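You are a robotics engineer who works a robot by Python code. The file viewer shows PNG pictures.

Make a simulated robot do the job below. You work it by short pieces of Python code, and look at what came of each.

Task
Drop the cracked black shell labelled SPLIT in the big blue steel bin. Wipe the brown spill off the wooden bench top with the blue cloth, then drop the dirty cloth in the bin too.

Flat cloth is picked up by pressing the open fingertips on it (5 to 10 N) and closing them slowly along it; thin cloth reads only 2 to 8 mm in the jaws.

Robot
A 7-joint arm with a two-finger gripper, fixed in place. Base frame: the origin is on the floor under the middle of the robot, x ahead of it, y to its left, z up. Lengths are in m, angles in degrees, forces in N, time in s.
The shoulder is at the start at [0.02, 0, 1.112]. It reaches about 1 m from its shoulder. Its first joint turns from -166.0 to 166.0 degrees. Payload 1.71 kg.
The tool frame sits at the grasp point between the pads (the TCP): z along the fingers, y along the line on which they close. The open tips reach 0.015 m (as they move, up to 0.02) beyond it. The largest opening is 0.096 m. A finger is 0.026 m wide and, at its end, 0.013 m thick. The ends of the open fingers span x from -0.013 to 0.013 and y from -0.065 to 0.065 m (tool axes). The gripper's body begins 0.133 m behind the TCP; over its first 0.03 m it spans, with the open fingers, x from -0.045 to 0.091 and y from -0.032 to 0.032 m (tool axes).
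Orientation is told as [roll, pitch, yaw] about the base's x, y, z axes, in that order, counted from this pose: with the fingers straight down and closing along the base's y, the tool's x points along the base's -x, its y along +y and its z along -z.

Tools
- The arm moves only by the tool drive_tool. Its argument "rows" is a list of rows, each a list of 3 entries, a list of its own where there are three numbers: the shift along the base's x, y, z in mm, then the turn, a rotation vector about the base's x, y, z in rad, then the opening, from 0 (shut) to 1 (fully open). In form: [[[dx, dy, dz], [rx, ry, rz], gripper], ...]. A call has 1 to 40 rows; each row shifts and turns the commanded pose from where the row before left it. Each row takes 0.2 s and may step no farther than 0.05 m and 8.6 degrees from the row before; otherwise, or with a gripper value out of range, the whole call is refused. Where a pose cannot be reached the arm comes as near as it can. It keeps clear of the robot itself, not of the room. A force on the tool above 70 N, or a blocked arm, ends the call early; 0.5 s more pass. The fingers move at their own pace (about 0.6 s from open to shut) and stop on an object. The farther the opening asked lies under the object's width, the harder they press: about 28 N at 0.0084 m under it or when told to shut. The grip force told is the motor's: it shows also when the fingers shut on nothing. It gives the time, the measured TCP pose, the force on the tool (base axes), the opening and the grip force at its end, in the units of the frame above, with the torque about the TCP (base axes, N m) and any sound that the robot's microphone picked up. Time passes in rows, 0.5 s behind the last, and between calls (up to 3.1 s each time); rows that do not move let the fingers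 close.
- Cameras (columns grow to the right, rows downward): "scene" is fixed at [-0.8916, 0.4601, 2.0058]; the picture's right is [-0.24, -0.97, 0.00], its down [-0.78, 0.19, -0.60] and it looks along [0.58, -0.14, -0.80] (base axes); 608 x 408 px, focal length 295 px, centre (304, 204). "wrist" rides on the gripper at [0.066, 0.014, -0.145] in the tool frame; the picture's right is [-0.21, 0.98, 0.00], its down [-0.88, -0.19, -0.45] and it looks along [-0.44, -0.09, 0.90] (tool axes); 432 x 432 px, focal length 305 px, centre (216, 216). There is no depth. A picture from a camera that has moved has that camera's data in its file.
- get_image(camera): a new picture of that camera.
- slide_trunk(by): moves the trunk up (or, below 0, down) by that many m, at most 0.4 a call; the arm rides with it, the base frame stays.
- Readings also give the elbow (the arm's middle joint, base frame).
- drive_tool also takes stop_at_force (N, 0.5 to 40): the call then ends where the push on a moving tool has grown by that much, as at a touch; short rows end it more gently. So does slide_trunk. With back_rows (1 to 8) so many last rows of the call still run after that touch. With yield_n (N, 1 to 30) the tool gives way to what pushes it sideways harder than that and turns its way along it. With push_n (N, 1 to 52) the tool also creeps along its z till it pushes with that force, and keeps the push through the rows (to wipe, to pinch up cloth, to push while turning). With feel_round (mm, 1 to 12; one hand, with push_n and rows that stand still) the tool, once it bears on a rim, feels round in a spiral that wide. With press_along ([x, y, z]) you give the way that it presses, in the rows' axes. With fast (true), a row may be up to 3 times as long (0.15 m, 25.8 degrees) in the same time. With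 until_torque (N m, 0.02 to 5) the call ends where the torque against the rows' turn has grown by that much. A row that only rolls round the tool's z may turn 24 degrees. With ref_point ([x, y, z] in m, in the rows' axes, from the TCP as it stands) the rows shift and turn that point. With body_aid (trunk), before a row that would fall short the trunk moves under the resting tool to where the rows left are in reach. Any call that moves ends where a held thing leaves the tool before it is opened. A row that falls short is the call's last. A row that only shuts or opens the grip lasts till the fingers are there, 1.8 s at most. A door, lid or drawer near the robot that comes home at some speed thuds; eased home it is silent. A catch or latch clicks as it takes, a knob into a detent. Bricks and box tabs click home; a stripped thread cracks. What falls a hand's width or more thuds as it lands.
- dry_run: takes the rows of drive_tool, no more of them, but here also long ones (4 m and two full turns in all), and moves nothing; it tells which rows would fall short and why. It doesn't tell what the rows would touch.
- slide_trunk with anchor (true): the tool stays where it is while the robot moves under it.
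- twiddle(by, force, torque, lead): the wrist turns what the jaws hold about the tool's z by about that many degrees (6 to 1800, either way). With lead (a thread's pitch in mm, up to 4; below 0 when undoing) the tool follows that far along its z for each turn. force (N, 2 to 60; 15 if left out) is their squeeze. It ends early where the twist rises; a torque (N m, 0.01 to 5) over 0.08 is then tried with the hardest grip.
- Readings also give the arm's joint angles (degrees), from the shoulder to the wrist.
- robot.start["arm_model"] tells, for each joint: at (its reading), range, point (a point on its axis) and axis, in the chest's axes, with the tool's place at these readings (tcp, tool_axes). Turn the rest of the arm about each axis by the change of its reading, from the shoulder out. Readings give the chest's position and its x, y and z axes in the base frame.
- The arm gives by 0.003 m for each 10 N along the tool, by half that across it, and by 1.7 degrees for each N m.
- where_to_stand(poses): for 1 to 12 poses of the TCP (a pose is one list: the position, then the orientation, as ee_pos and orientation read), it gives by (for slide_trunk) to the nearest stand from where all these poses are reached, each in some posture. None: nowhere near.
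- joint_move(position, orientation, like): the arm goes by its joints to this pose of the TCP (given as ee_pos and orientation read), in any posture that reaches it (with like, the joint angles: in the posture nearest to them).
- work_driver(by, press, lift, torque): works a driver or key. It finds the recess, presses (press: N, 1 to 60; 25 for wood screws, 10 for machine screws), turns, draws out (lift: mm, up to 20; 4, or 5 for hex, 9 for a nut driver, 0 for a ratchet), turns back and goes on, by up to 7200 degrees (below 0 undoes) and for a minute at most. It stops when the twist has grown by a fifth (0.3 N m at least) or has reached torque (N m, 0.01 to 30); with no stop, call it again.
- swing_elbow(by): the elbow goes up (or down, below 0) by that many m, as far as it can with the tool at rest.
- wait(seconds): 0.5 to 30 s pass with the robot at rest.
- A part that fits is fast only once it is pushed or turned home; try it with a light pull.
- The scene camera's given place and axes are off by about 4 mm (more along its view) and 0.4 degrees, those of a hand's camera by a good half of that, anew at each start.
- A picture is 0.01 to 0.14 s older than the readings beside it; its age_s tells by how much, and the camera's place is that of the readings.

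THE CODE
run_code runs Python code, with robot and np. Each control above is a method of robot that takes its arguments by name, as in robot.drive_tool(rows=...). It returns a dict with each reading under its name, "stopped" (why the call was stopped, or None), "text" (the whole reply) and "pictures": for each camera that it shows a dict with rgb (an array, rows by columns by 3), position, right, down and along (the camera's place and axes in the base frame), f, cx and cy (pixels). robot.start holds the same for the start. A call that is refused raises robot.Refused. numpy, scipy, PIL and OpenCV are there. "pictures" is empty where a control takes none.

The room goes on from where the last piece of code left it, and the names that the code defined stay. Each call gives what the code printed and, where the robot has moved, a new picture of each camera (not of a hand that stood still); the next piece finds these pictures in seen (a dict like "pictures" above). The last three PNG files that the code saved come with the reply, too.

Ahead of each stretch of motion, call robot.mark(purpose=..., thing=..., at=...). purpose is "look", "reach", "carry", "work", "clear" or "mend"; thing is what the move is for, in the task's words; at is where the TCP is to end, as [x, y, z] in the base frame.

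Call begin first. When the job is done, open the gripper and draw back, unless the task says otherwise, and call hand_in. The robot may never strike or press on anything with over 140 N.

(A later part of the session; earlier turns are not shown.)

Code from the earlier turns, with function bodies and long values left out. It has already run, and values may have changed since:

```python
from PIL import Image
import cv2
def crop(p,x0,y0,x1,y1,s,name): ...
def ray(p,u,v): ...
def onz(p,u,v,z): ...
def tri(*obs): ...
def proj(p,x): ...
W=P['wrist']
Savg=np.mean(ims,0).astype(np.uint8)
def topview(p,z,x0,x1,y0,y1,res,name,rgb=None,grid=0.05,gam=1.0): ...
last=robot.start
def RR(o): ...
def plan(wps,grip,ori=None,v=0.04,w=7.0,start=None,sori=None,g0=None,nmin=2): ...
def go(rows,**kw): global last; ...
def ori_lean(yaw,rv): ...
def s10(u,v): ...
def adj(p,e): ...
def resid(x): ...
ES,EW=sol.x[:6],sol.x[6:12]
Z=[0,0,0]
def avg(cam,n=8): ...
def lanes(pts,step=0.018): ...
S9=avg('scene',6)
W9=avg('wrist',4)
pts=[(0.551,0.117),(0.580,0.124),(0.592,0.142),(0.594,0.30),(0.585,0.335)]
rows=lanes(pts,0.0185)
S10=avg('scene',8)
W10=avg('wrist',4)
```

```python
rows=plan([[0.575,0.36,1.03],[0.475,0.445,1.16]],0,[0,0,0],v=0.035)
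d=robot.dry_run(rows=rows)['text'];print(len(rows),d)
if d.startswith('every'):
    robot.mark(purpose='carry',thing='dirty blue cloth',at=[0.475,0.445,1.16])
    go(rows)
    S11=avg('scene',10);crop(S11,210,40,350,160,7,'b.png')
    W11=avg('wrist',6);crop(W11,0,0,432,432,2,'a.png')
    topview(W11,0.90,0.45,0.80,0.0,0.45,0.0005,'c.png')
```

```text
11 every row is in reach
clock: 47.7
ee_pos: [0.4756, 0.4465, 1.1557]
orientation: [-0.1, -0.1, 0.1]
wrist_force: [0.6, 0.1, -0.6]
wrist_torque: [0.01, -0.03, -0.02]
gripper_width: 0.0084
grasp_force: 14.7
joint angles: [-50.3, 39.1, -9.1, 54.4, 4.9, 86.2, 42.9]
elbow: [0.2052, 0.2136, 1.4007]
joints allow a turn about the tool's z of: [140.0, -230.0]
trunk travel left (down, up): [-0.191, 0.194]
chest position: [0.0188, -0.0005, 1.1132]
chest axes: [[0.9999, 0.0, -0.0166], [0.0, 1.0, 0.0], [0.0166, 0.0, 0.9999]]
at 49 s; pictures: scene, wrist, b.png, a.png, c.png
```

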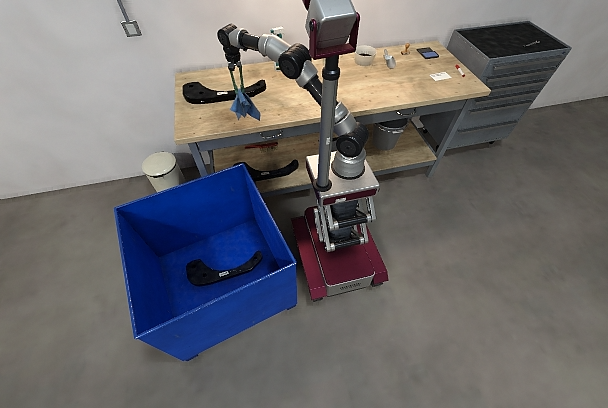

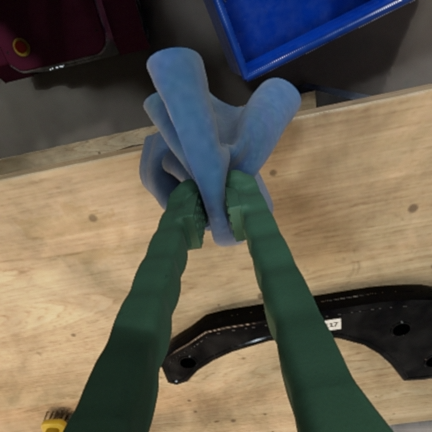

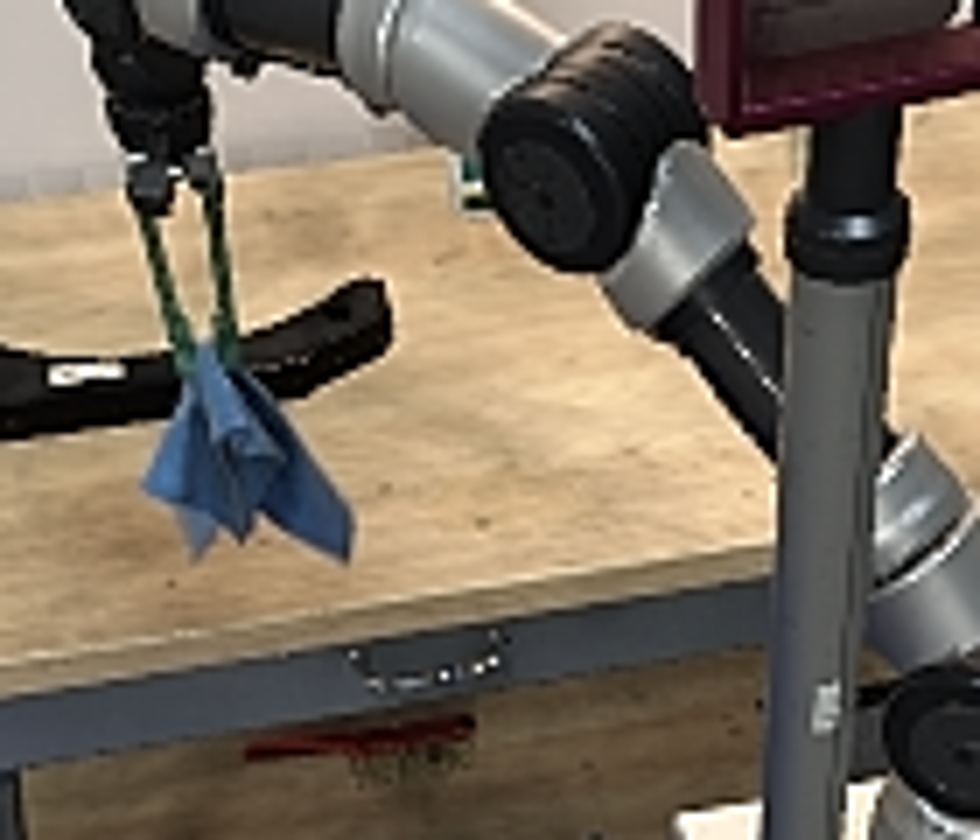

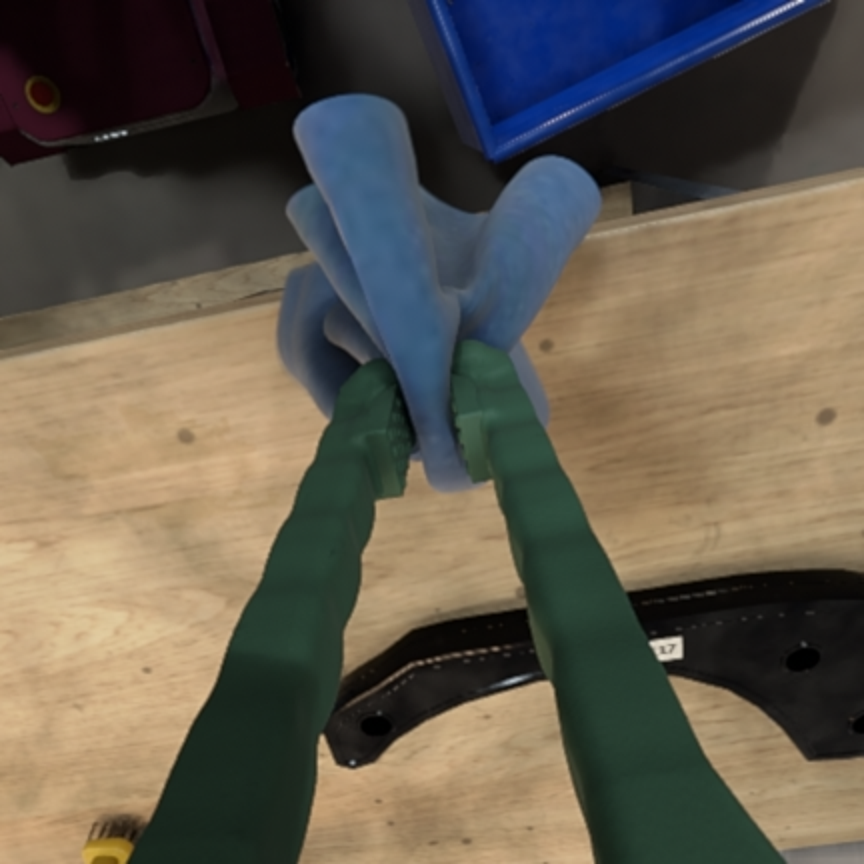

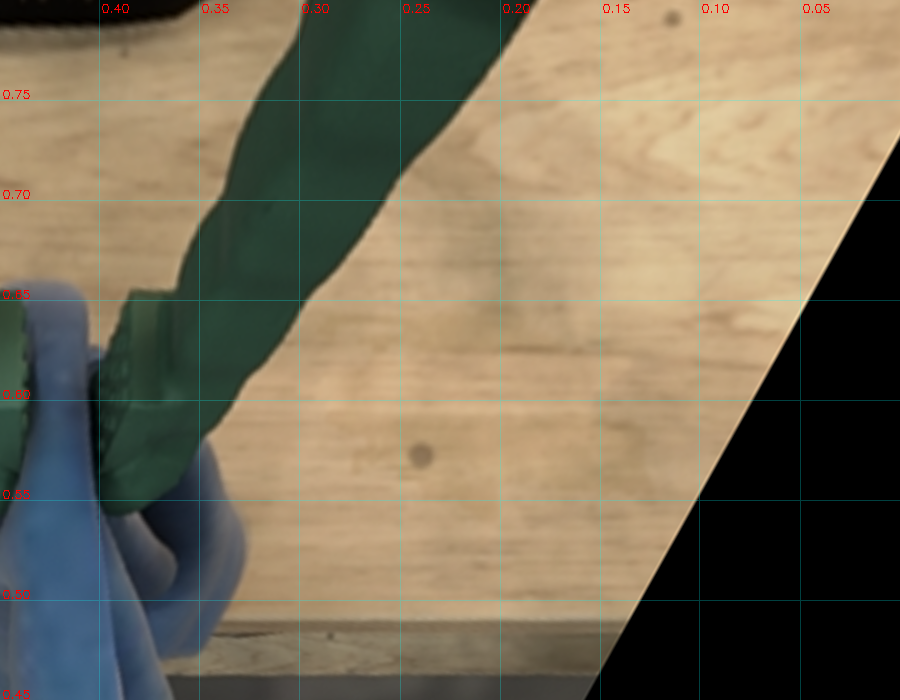

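```python
def chroma(p):
    a=cv2.GaussianBlur(p['rgb'].astype(np.float32),(0,0),0.8)+1
    r=a[...,2]/a[...,0]
    g=np.clip((r-0.45)/(0.78-0.45),0,1)*255
    return np.repeat(g[...,None],3,2).astype(np.uint8)
W0=adj(W,EW)
topview(W11,0.90,0.47,0.75,0.03,0.36,0.0006,'t1.png',chroma(W11))
topview(W0,0.90,0.47,0.75,0.03,0.36,0.0006,'t2.png',chroma(W0))
topview(W11,0.90,0.47,0.75,0.03,0.36,0.0006,'t3.png')
topview(W0,0.90,0.47,0.75,0.03,0.36,0.0006,'t4.png')
import os
T=[np.array(Image.open('t%d.png'%i)) for i in (1,2,3,4)]
for i in (1,2,3,4): os.remove('t%d.png'%i)
Image.fromarray(np.vstack([np.hstack(T[:2]),np.hstack(T[2:])])).save('a.png')
```

```text
at 49 s; pictures: a.png
```

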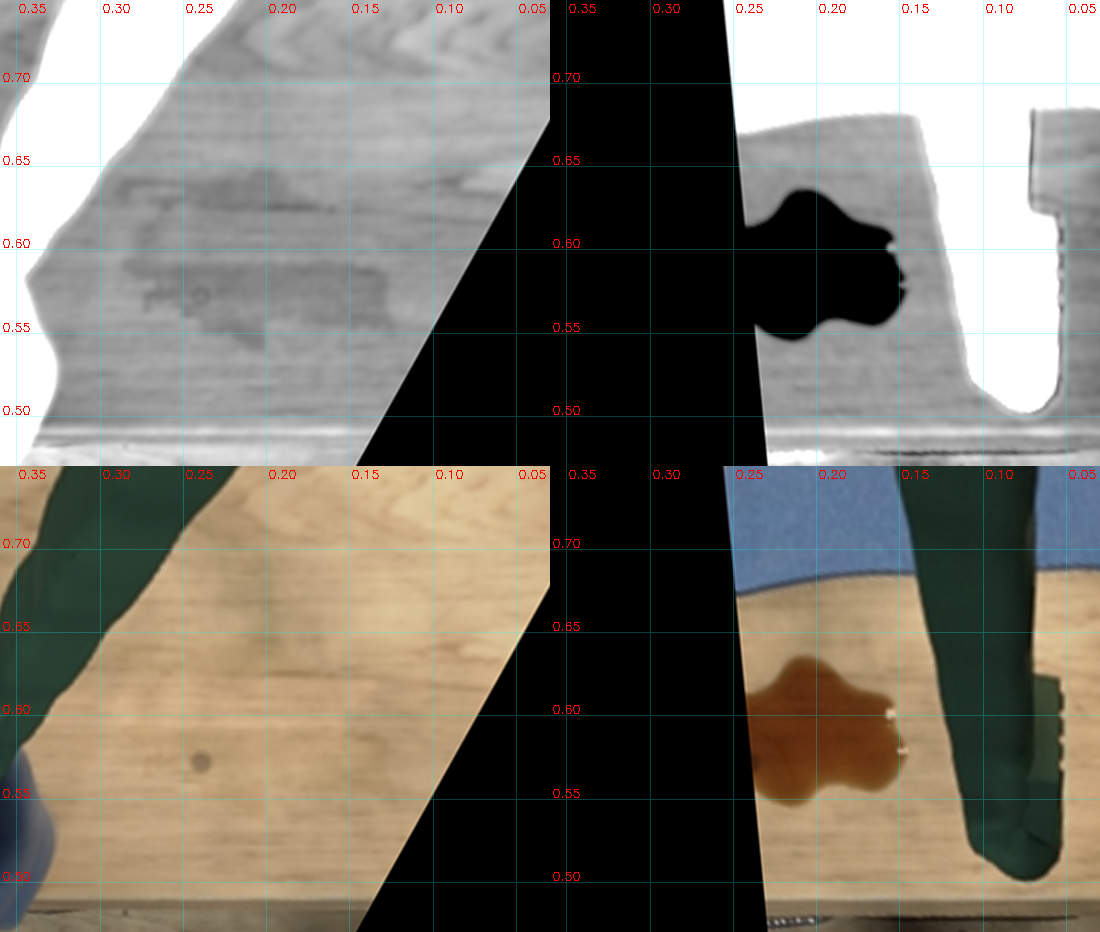

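```python
rows=plan([[0.59,0.36,1.12],[0.625,0.325,1.02],[0.632,0.31,0.95]],0,[0,0,0],v=0.035)
d=robot.dry_run(rows=rows)['text'];print(len(rows),d)
if d.startswith('every'):
    robot.mark(purpose='carry',thing='blue cloth',at=[0.632,0.31,0.927])
    go(rows)
    if last['wrist_force'][2]<3:
        go([[[0,0,-4],Z,0.0]]*8,stop_at_force=4)
    S12=avg('scene',4);crop(S12,210,40,350,160,7,'b.png')
    W12=avg('wrist',3);crop(W12,0,0,432,432,2,'a.png')
```

```text
12 every row is in reach
clock: 54.2
ee_pos: [0.6298, 0.3094, 0.9533]
orientation: [-0.1, -0.1, 0.1]
wrist_force: [0.7, 0.2, -0.8]
wrist_torque: [-0.01, 0.02, 0.01]
gripper_width: 0.0084
grasp_force: 15.0
joint angles: [-31.5, 52.7, -7.9, 62.2, 6.3, 64.6, 24.0]
elbow: [0.3186, 0.1751, 1.3264]
joints allow a turn about the tool's z of: [170.0, -220.0]
trunk travel left (down, up): [-0.191, 0.194]
chest position: [0.0188, -0.0005, 1.1132]
chest axes: [[0.9999, 0.0, -0.0166], [0.0, 1.0, 0.0], [0.0166, 0.0, 0.9999]]
clock: 55.9
ee_pos: [0.6305, 0.3099, 0.9397]
orientation: [0.0, -0.2, 0.1]
wrist_force: [-0.8, 0.6, 2.9]
wrist_torque: [0.02, -0.01, -0.03]
gripper_width: 0.0084
grasp_force: 14.9
joint angles: [-31.4, 53.6, -7.7, 63.0, 6.4, 62.8, 23.9]
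elbow: [0.3196, 0.175, 1.3225]
joints allow a turn about the tool's z of: [170.0, -220.0]
trunk travel left (down, up): [-0.191, 0.194]
chest position: [0.0187, -0.0005, 1.1132]
chest axes: [[0.9999, 0.0, -0.0165], [0.0, 1.0, 0.0], [0.0165, 0.0, 0.9999]]
stopped in row 6: the force on the tool changed by as much as was asked; the commanded pose now lies on the row's line, as far along as the tool got
at 56 s; pictures: scene, wrist, b.png, a.png
```

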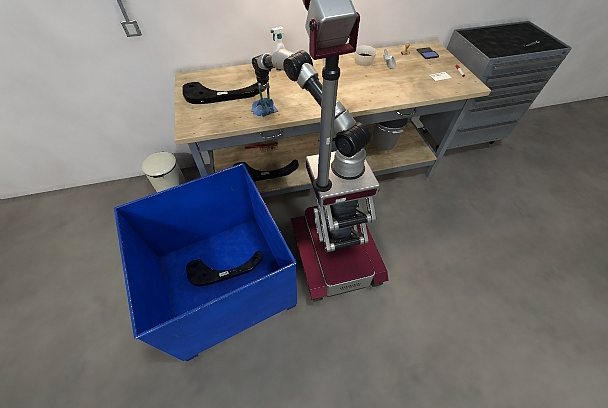

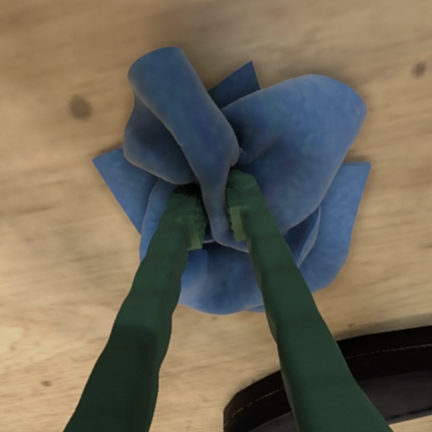

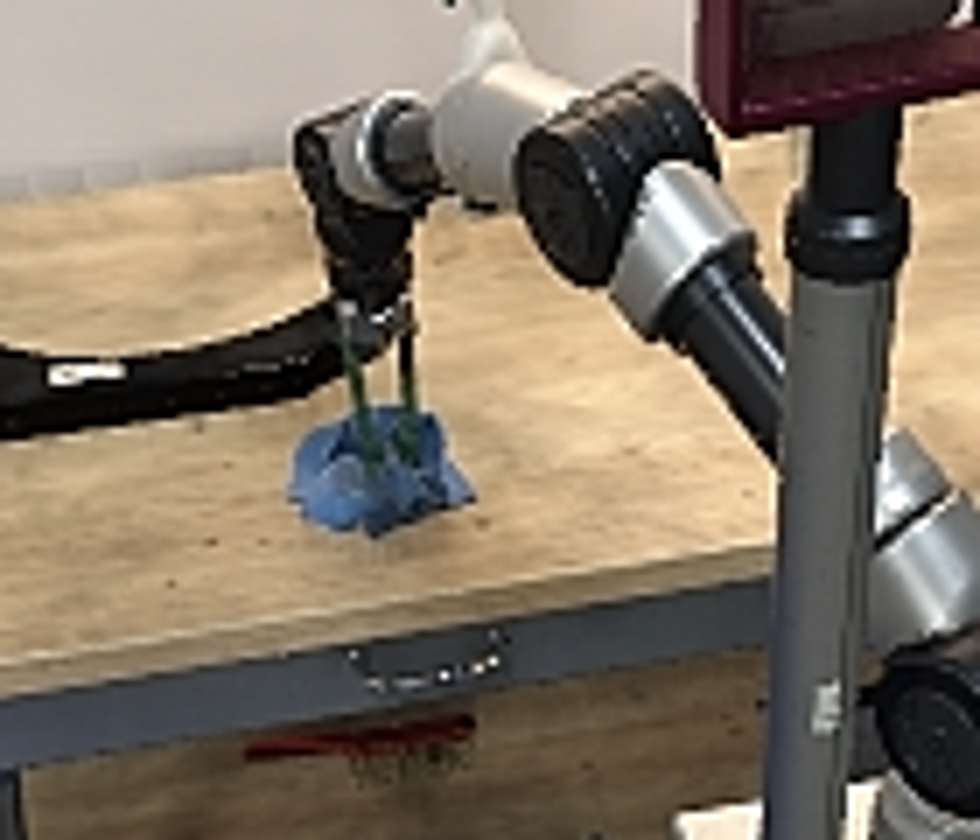

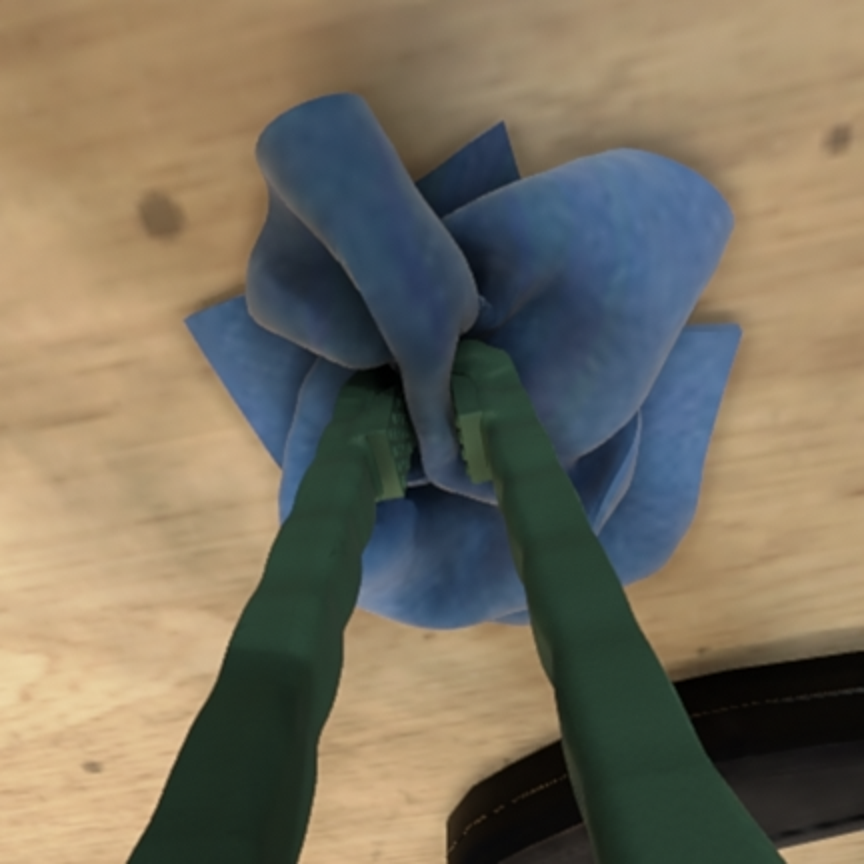

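```python
pts=[(0.631,0.31),(0.631,0.135),(0.618,0.108),(0.597,0.098),(0.576,0.104),(0.566,0.125),(0.566,0.335)]
rows=lanes(pts,0.016);print(len(rows))
robot.mark(purpose='work',thing='brown spill',at=[0.566,0.335,0.935])
go(rows,push_n=9)
S13=avg('scene',6);crop(S13,210,40,350,160,7,'b.png')
W13=avg('wrist',6);crop(np.hstack([W13['rgb'],chroma(W13)]),0,0,864,432,1,'a.png')
crop(np.hstack([W12['rgb'],chroma(W12)]),0,0,864,432,1,'c.png')
```

```text
33
clock: 63.0
ee_pos: [0.5669, 0.3318, 0.9346]
orientation: [0.0, -0.2, -0.4]
wrist_force: [0.6, -2.7, 9.0]
wrist_torque: [0.01, 0.03, 0.0]
gripper_width: 0.0084
grasp_force: 15.2
joint angles: [-36.3, 47.4, -7.0, 77.0, 5.5, 55.0, 28.9]
elbow: [0.2827, 0.1858, 1.3577]
joints allow a turn about the tool's z of: [170.0, -230.0]
trunk travel left (down, up): [-0.191, 0.194]
chest position: [0.0195, 0.0008, 1.1126]
chest axes: [[0.9999, 0.0, -0.0161], [0.0, 1.0, 0.0006], [0.0161, -0.0006, 0.9999]]
at 63 s; pictures: scene, wrist, b.png, a.png, c.png
```

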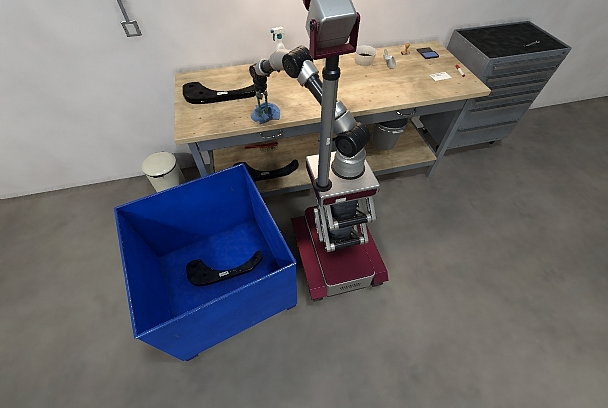

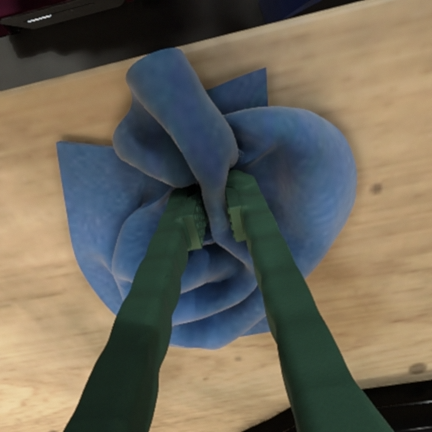

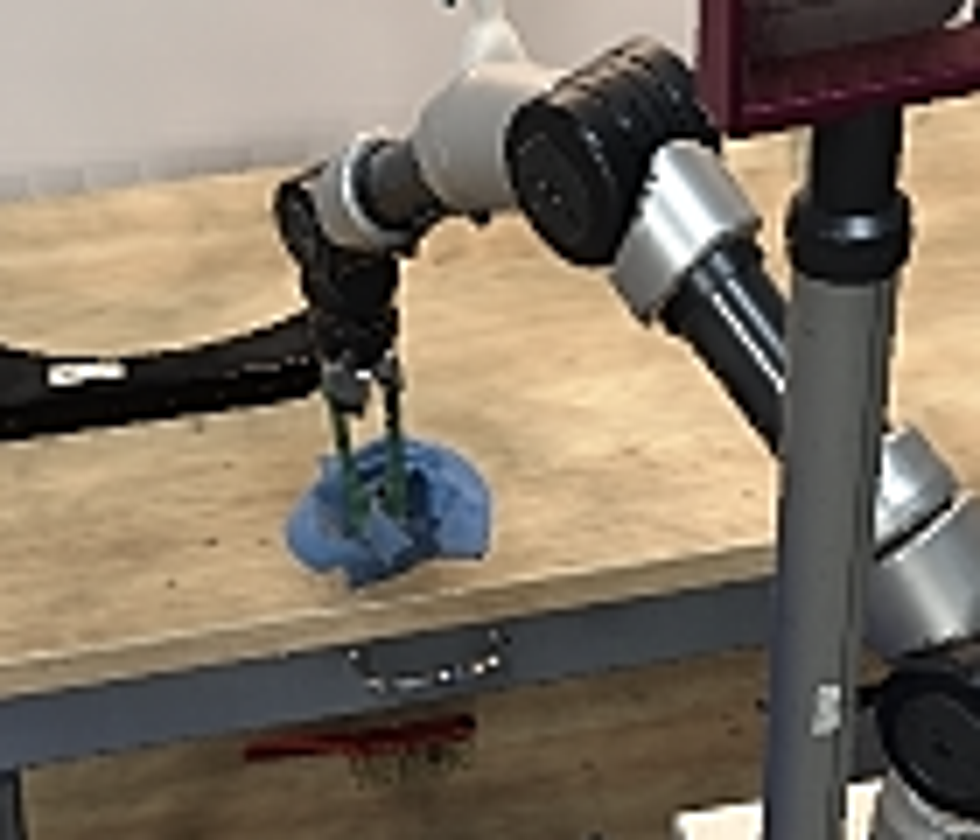

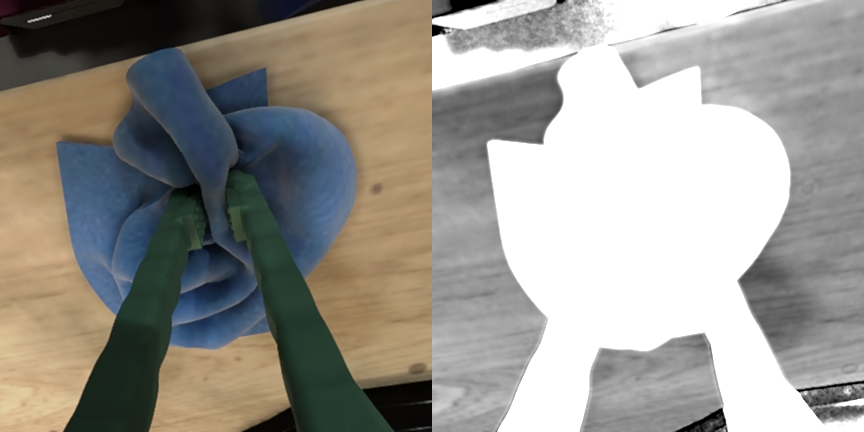

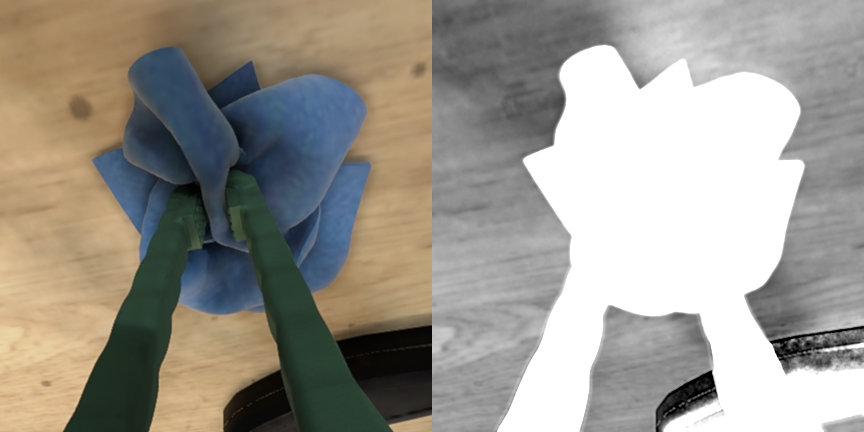

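```python
S14=avg('scene',25)
def chroma2(p,ref,span=0.05):
    a=cv2.GaussianBlur(p['rgb'].astype(np.float32),(0,0),0.6)+1
    r=a[...,2]/a[...,0]
    u,v=proj(p,ref).astype(int);m=np.median(r[v-2:v+3,u-4:u+5])
    g=np.clip((r-m)/(2*span)+0.5,0,1)*255
    return np.repeat(g[...,None],3,2).astype(np.uint8)
def panel(ps,ref,name,box=(0.47,0.75,0.03,0.36),res=0.0006):
    T=[]
    for p in ps:
        topview(p,0.90,*box,res,'t.png',chroma2(p,ref));T.append(np.array(Image.open('t.png')))
    os.remove('t.png');Image.fromarray(np.hstack(T)).save(name)
panel([S11,S14],[0.525,0.18,0.9],'a.png')
panel([W12,W13],[0.61,0.22,0.9],'b.png')
```

```text
at 63 s; pictures: a.png, b.png
```

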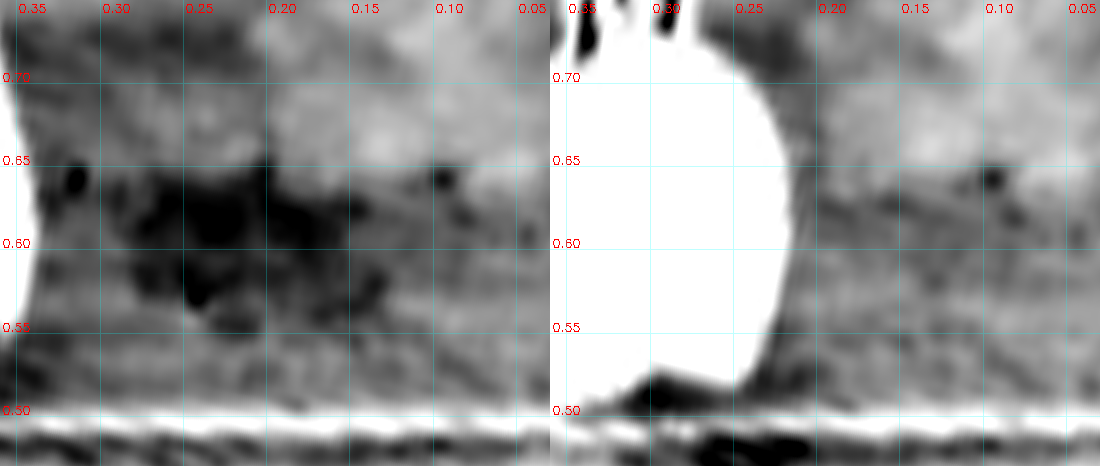

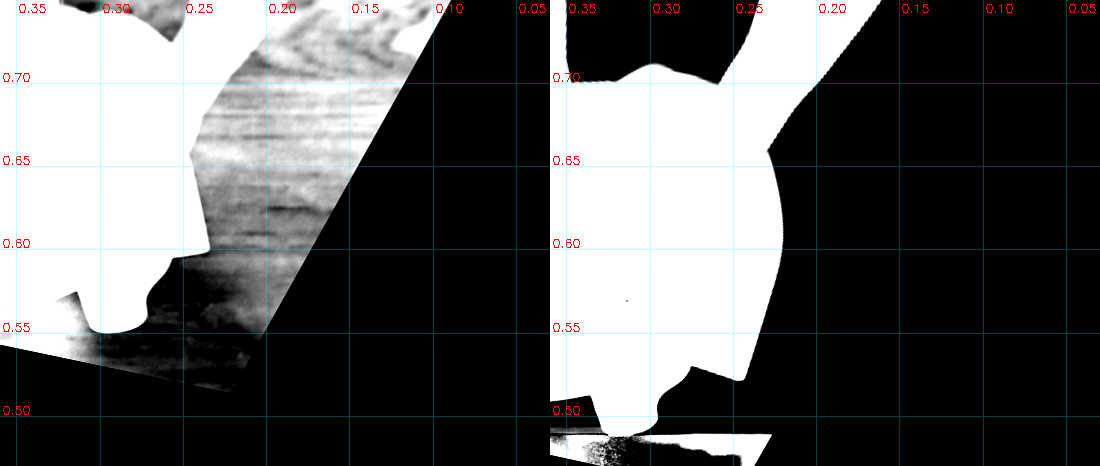

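```python
rows=plan([[0.55,0.36,1.03],[0.45,0.46,1.14]],0,[0,0,0],v=0.035)
d=robot.dry_run(rows=rows)['text'];print(len(rows),d)
if d.startswith('every'):
    robot.mark(purpose='carry',thing='dirty blue cloth',at=[0.45,0.46,1.14])
    go(rows)
    S15=avg('scene',16)
    W15=avg('wrist',6);crop(W15,0,0,432,432,2,'a.png')
    panel([S11,S15],[0.525,0.18,0.9],'b.png')
    panel([W11,W15],[0.525,0.22,0.9],'c.png')
```

```text
11 every row is in reach
clock: 65.7
ee_pos: [0.4477, 0.4618, 1.1352]
orientation: [0.3, 0.3, 0.2]
wrist_force: [0.2, 0.4, 0.5]
wrist_torque: [-0.01, 0.0, -0.01]
gripper_width: 0.0084
grasp_force: 14.4
joint angles: [-51.7, 37.4, -6.1, 60.6, 3.4, 81.5, 46.3]
elbow: [0.1948, 0.2107, 1.4098]
joints allow a turn about the tool's z of: [140.0, -240.0]
trunk travel left (down, up): [-0.191, 0.194]
chest position: [0.0199, 0.0013, 1.1126]
chest axes: [[0.9999, 0.0, -0.0165], [0.0, 1.0, 0.0001], [0.0165, -0.0001, 0.9999]]
at 67 s; pictures: scene, wrist, a.png, b.png, c.png
```

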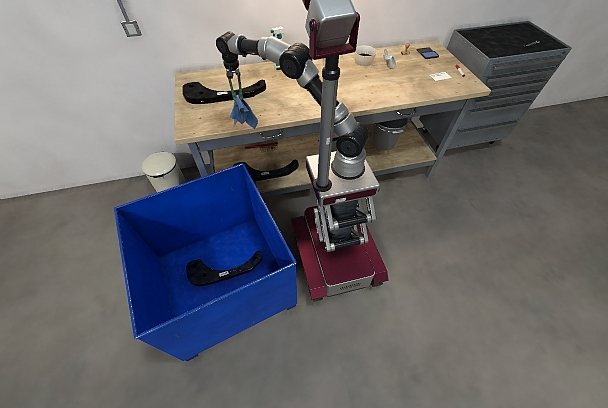

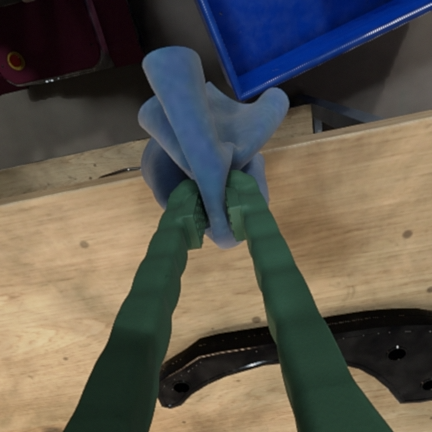

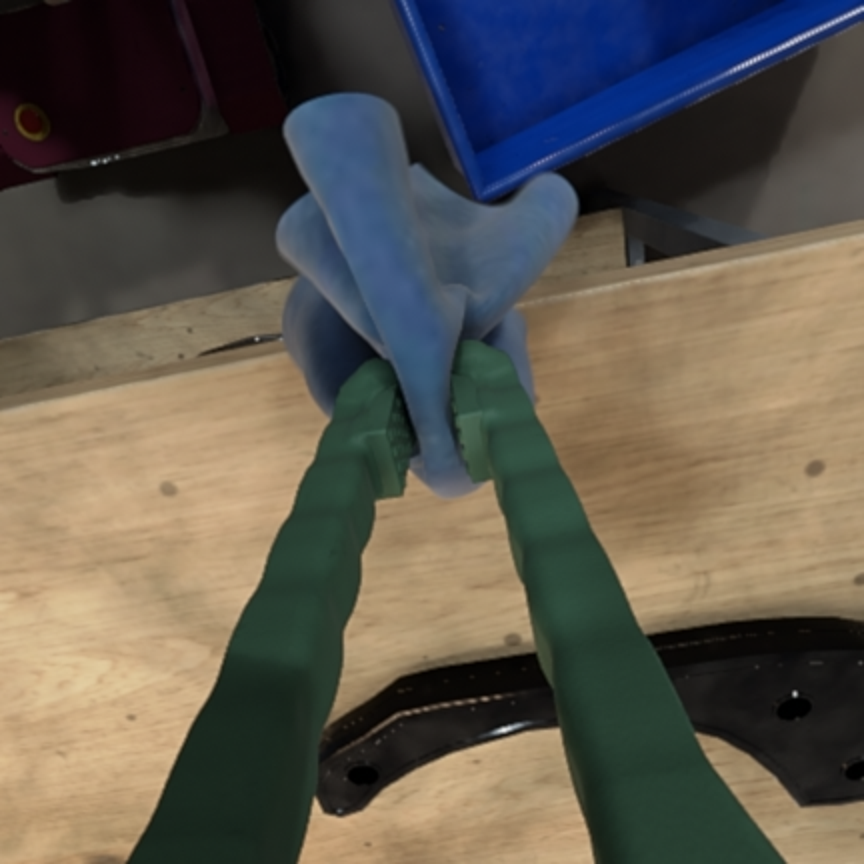

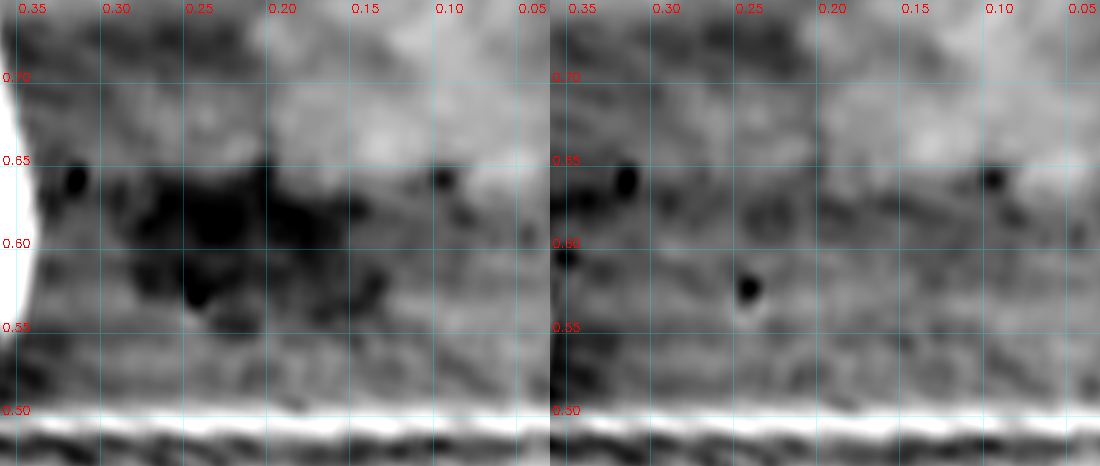

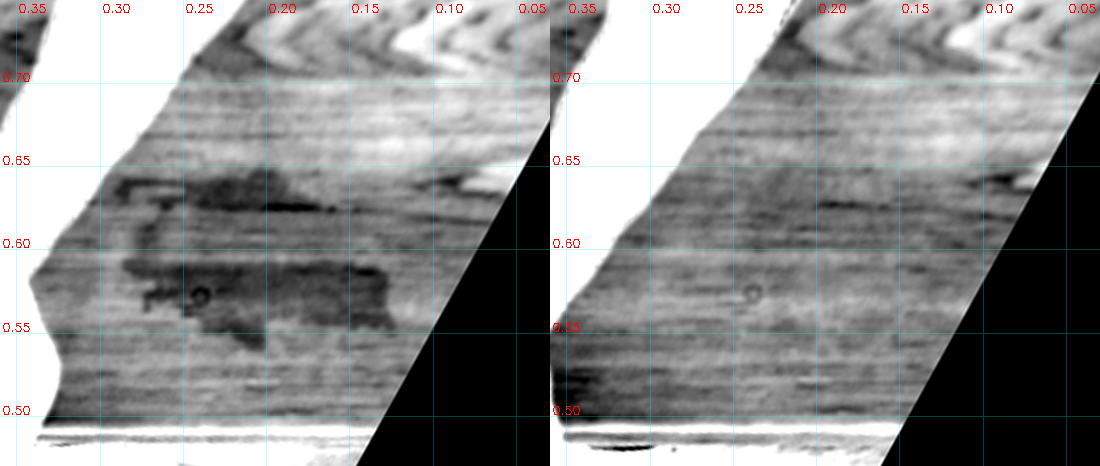

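```python
rows=plan([[0.18,0.66,1.02],[0.07,0.72,0.70]],0,[0,-10,65],v=0.045)
d=robot.dry_run(rows=rows)['text'];print(len(rows),d)
if d.startswith('every'):
    robot.mark(purpose='carry',thing='dirty blue cloth',at=[0.07,0.72,0.70])
    go(rows)
    S16=avg('scene',2);crop(S16,90,60,390,370,3,'a.png')
```

```text
18 every row is in reach
clock: 74.6
ee_pos: [0.0703, 0.7209, 0.7009]
orientation: [-0.1, -10.1, 64.9]
wrist_force: [1.0, 0.4, -0.3]
wrist_torque: [-0.01, -0.02, -0.04]
gripper_width: 0.0076
grasp_force: 12.8
joint angles: [-87.0, 79.1, 4.4, 52.7, -14.5, 39.6, 33.0]
elbow: [0.0378, 0.4031, 1.1479]
joints allow a turn about the tool's z of: [40.0, -220.0]
trunk travel left (down, up): [-0.191, 0.194]
chest position: [0.0186, -0.0005, 1.1107]
chest axes: [[0.9999, 0.0, -0.0164], [0.0, 1.0, -0.0002], [0.0164, 0.0002, 0.9999]]
at 75 s; pictures: scene, wrist, a.png
```

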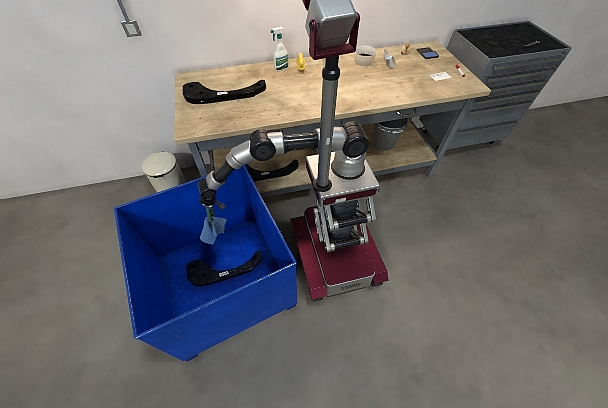

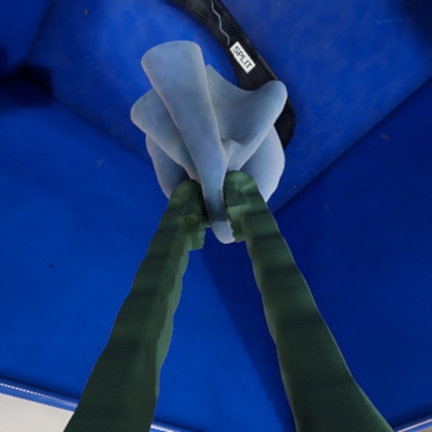

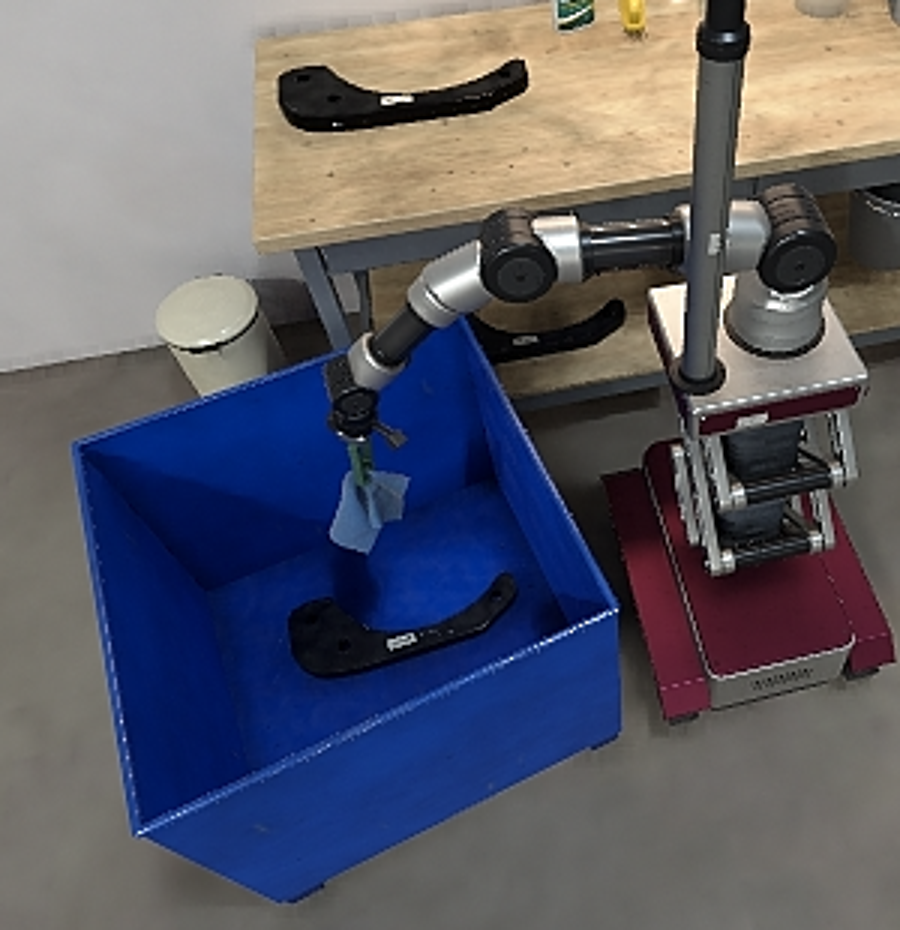

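```python
robot.mark(purpose='clear',thing='dirty blue cloth',at=[0.10,0.63,0.95])
rows=[[Z,Z,1.0]]+plan([[0.10,0.63,0.95]],1,None,v=0.045)
print(robot.dry_run(rows=rows)['text'])
go(rows)
S17=avg('scene',6);crop(S17,90,10,390,370,3,'a.png')
df=np.abs(S17['rgb'].astype(int)-Savg.astype(int)).clip(0,85).astype(np.uint8)*3
crop(df,0,0,608,408,2,'b.png')
```

```text
every row is in reach
clock: 77.9
ee_pos: [0.1011, 0.6294, 0.9494]
orientation: [0.1, -10.2, 65.2]
wrist_force: [0.0, -0.3, -0.9]
wrist_torque: [0.02, 0.0, 0.0]
gripper_width: 0.0957
grasp_force: 0.0
joint angles: [-81.5, 42.8, 6.8, 85.7, -13.3, 42.7, 29.9]
elbow: [0.0603, 0.3005, 1.3831]
joints allow a turn about the tool's z of: [50.0, -230.0]
trunk travel left (down, up): [-0.191, 0.194]
chest position: [0.0186, -0.0005, 1.1107]
chest axes: [[0.9999, 0.0, -0.0164], [0.0, 1.0, -0.0002], [0.0164, 0.0002, 0.9999]]
at 78 s; pictures: scene, wrist, a.png, b.png
```

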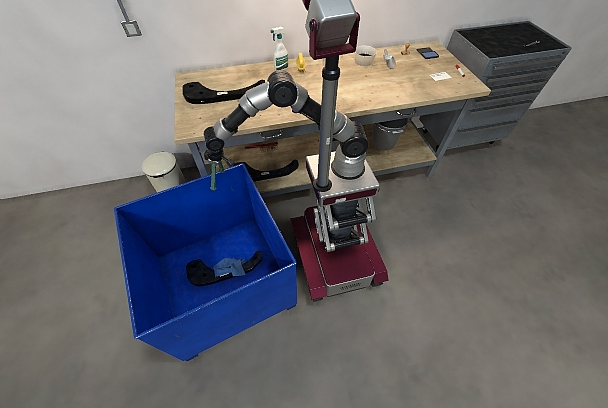

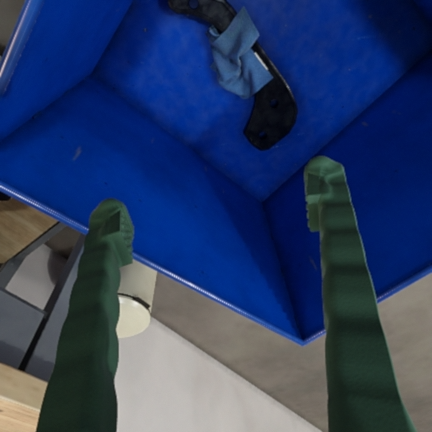

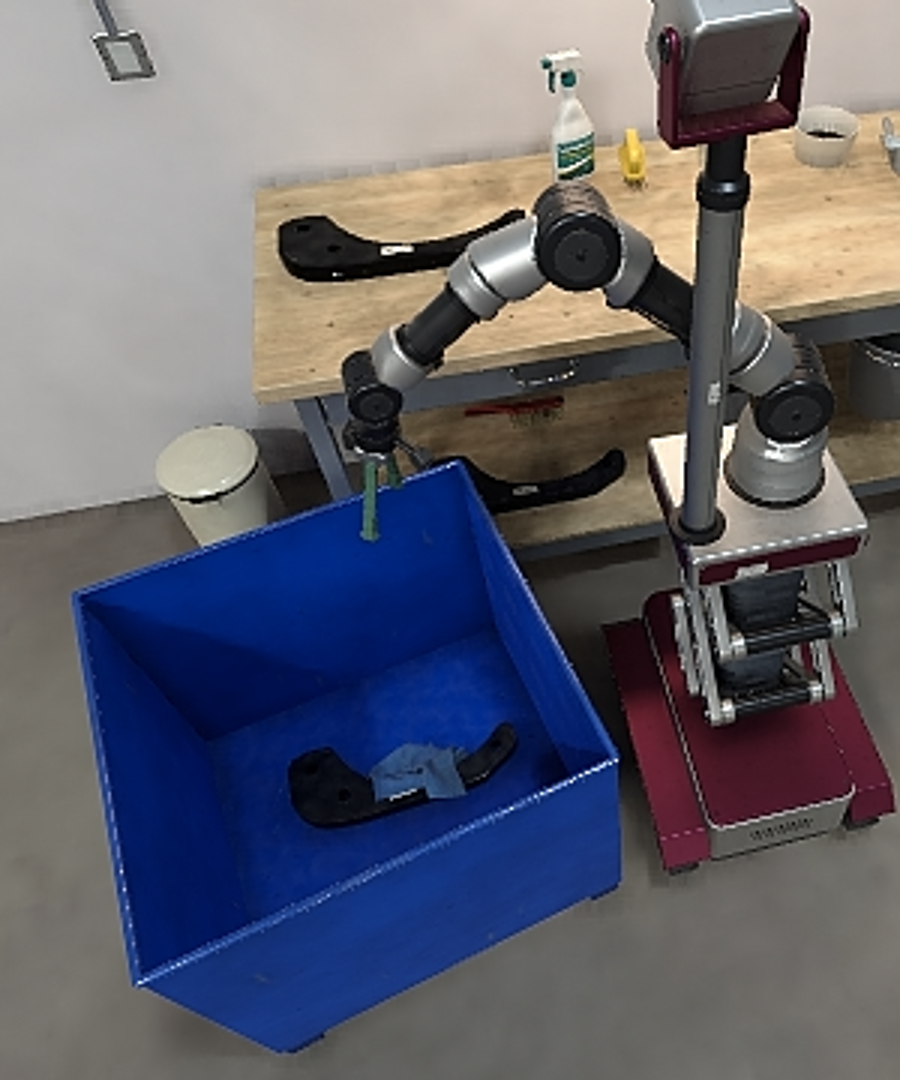

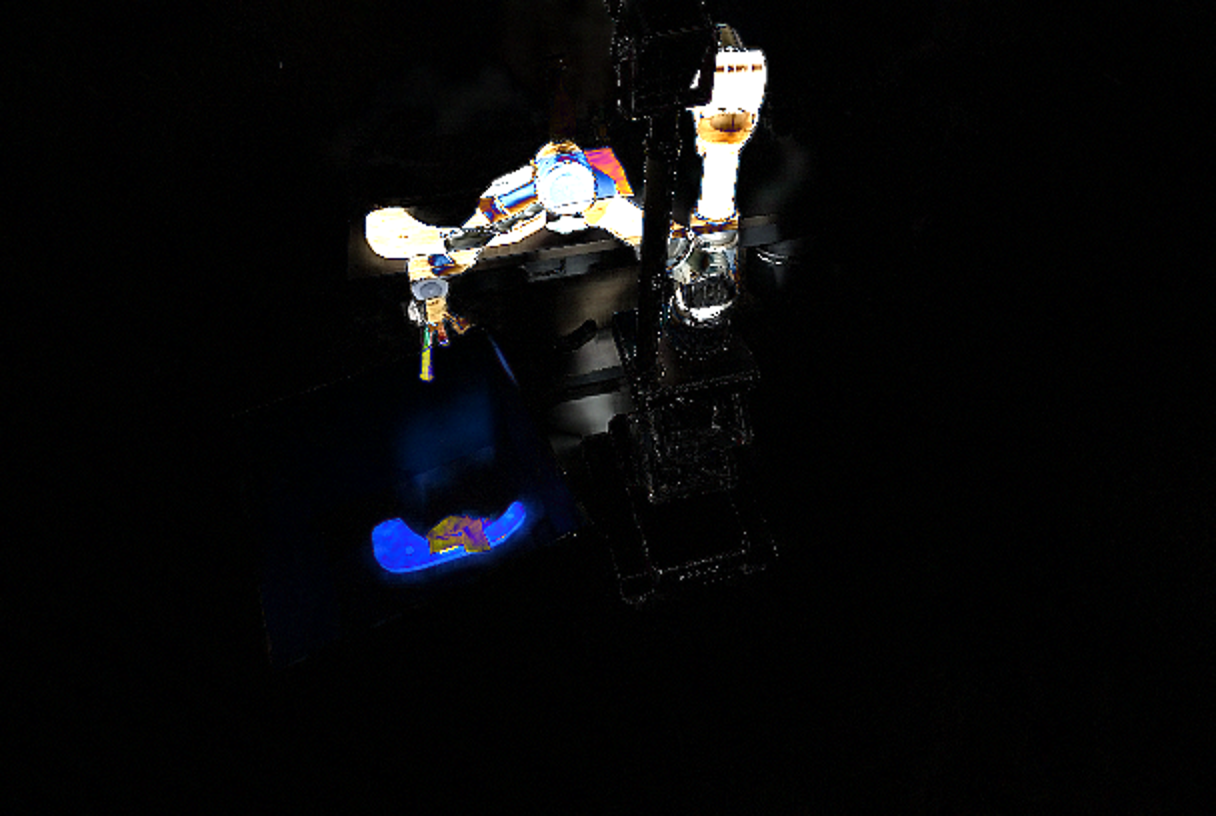

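Request:
hand_in()

```text
Handed in.
```

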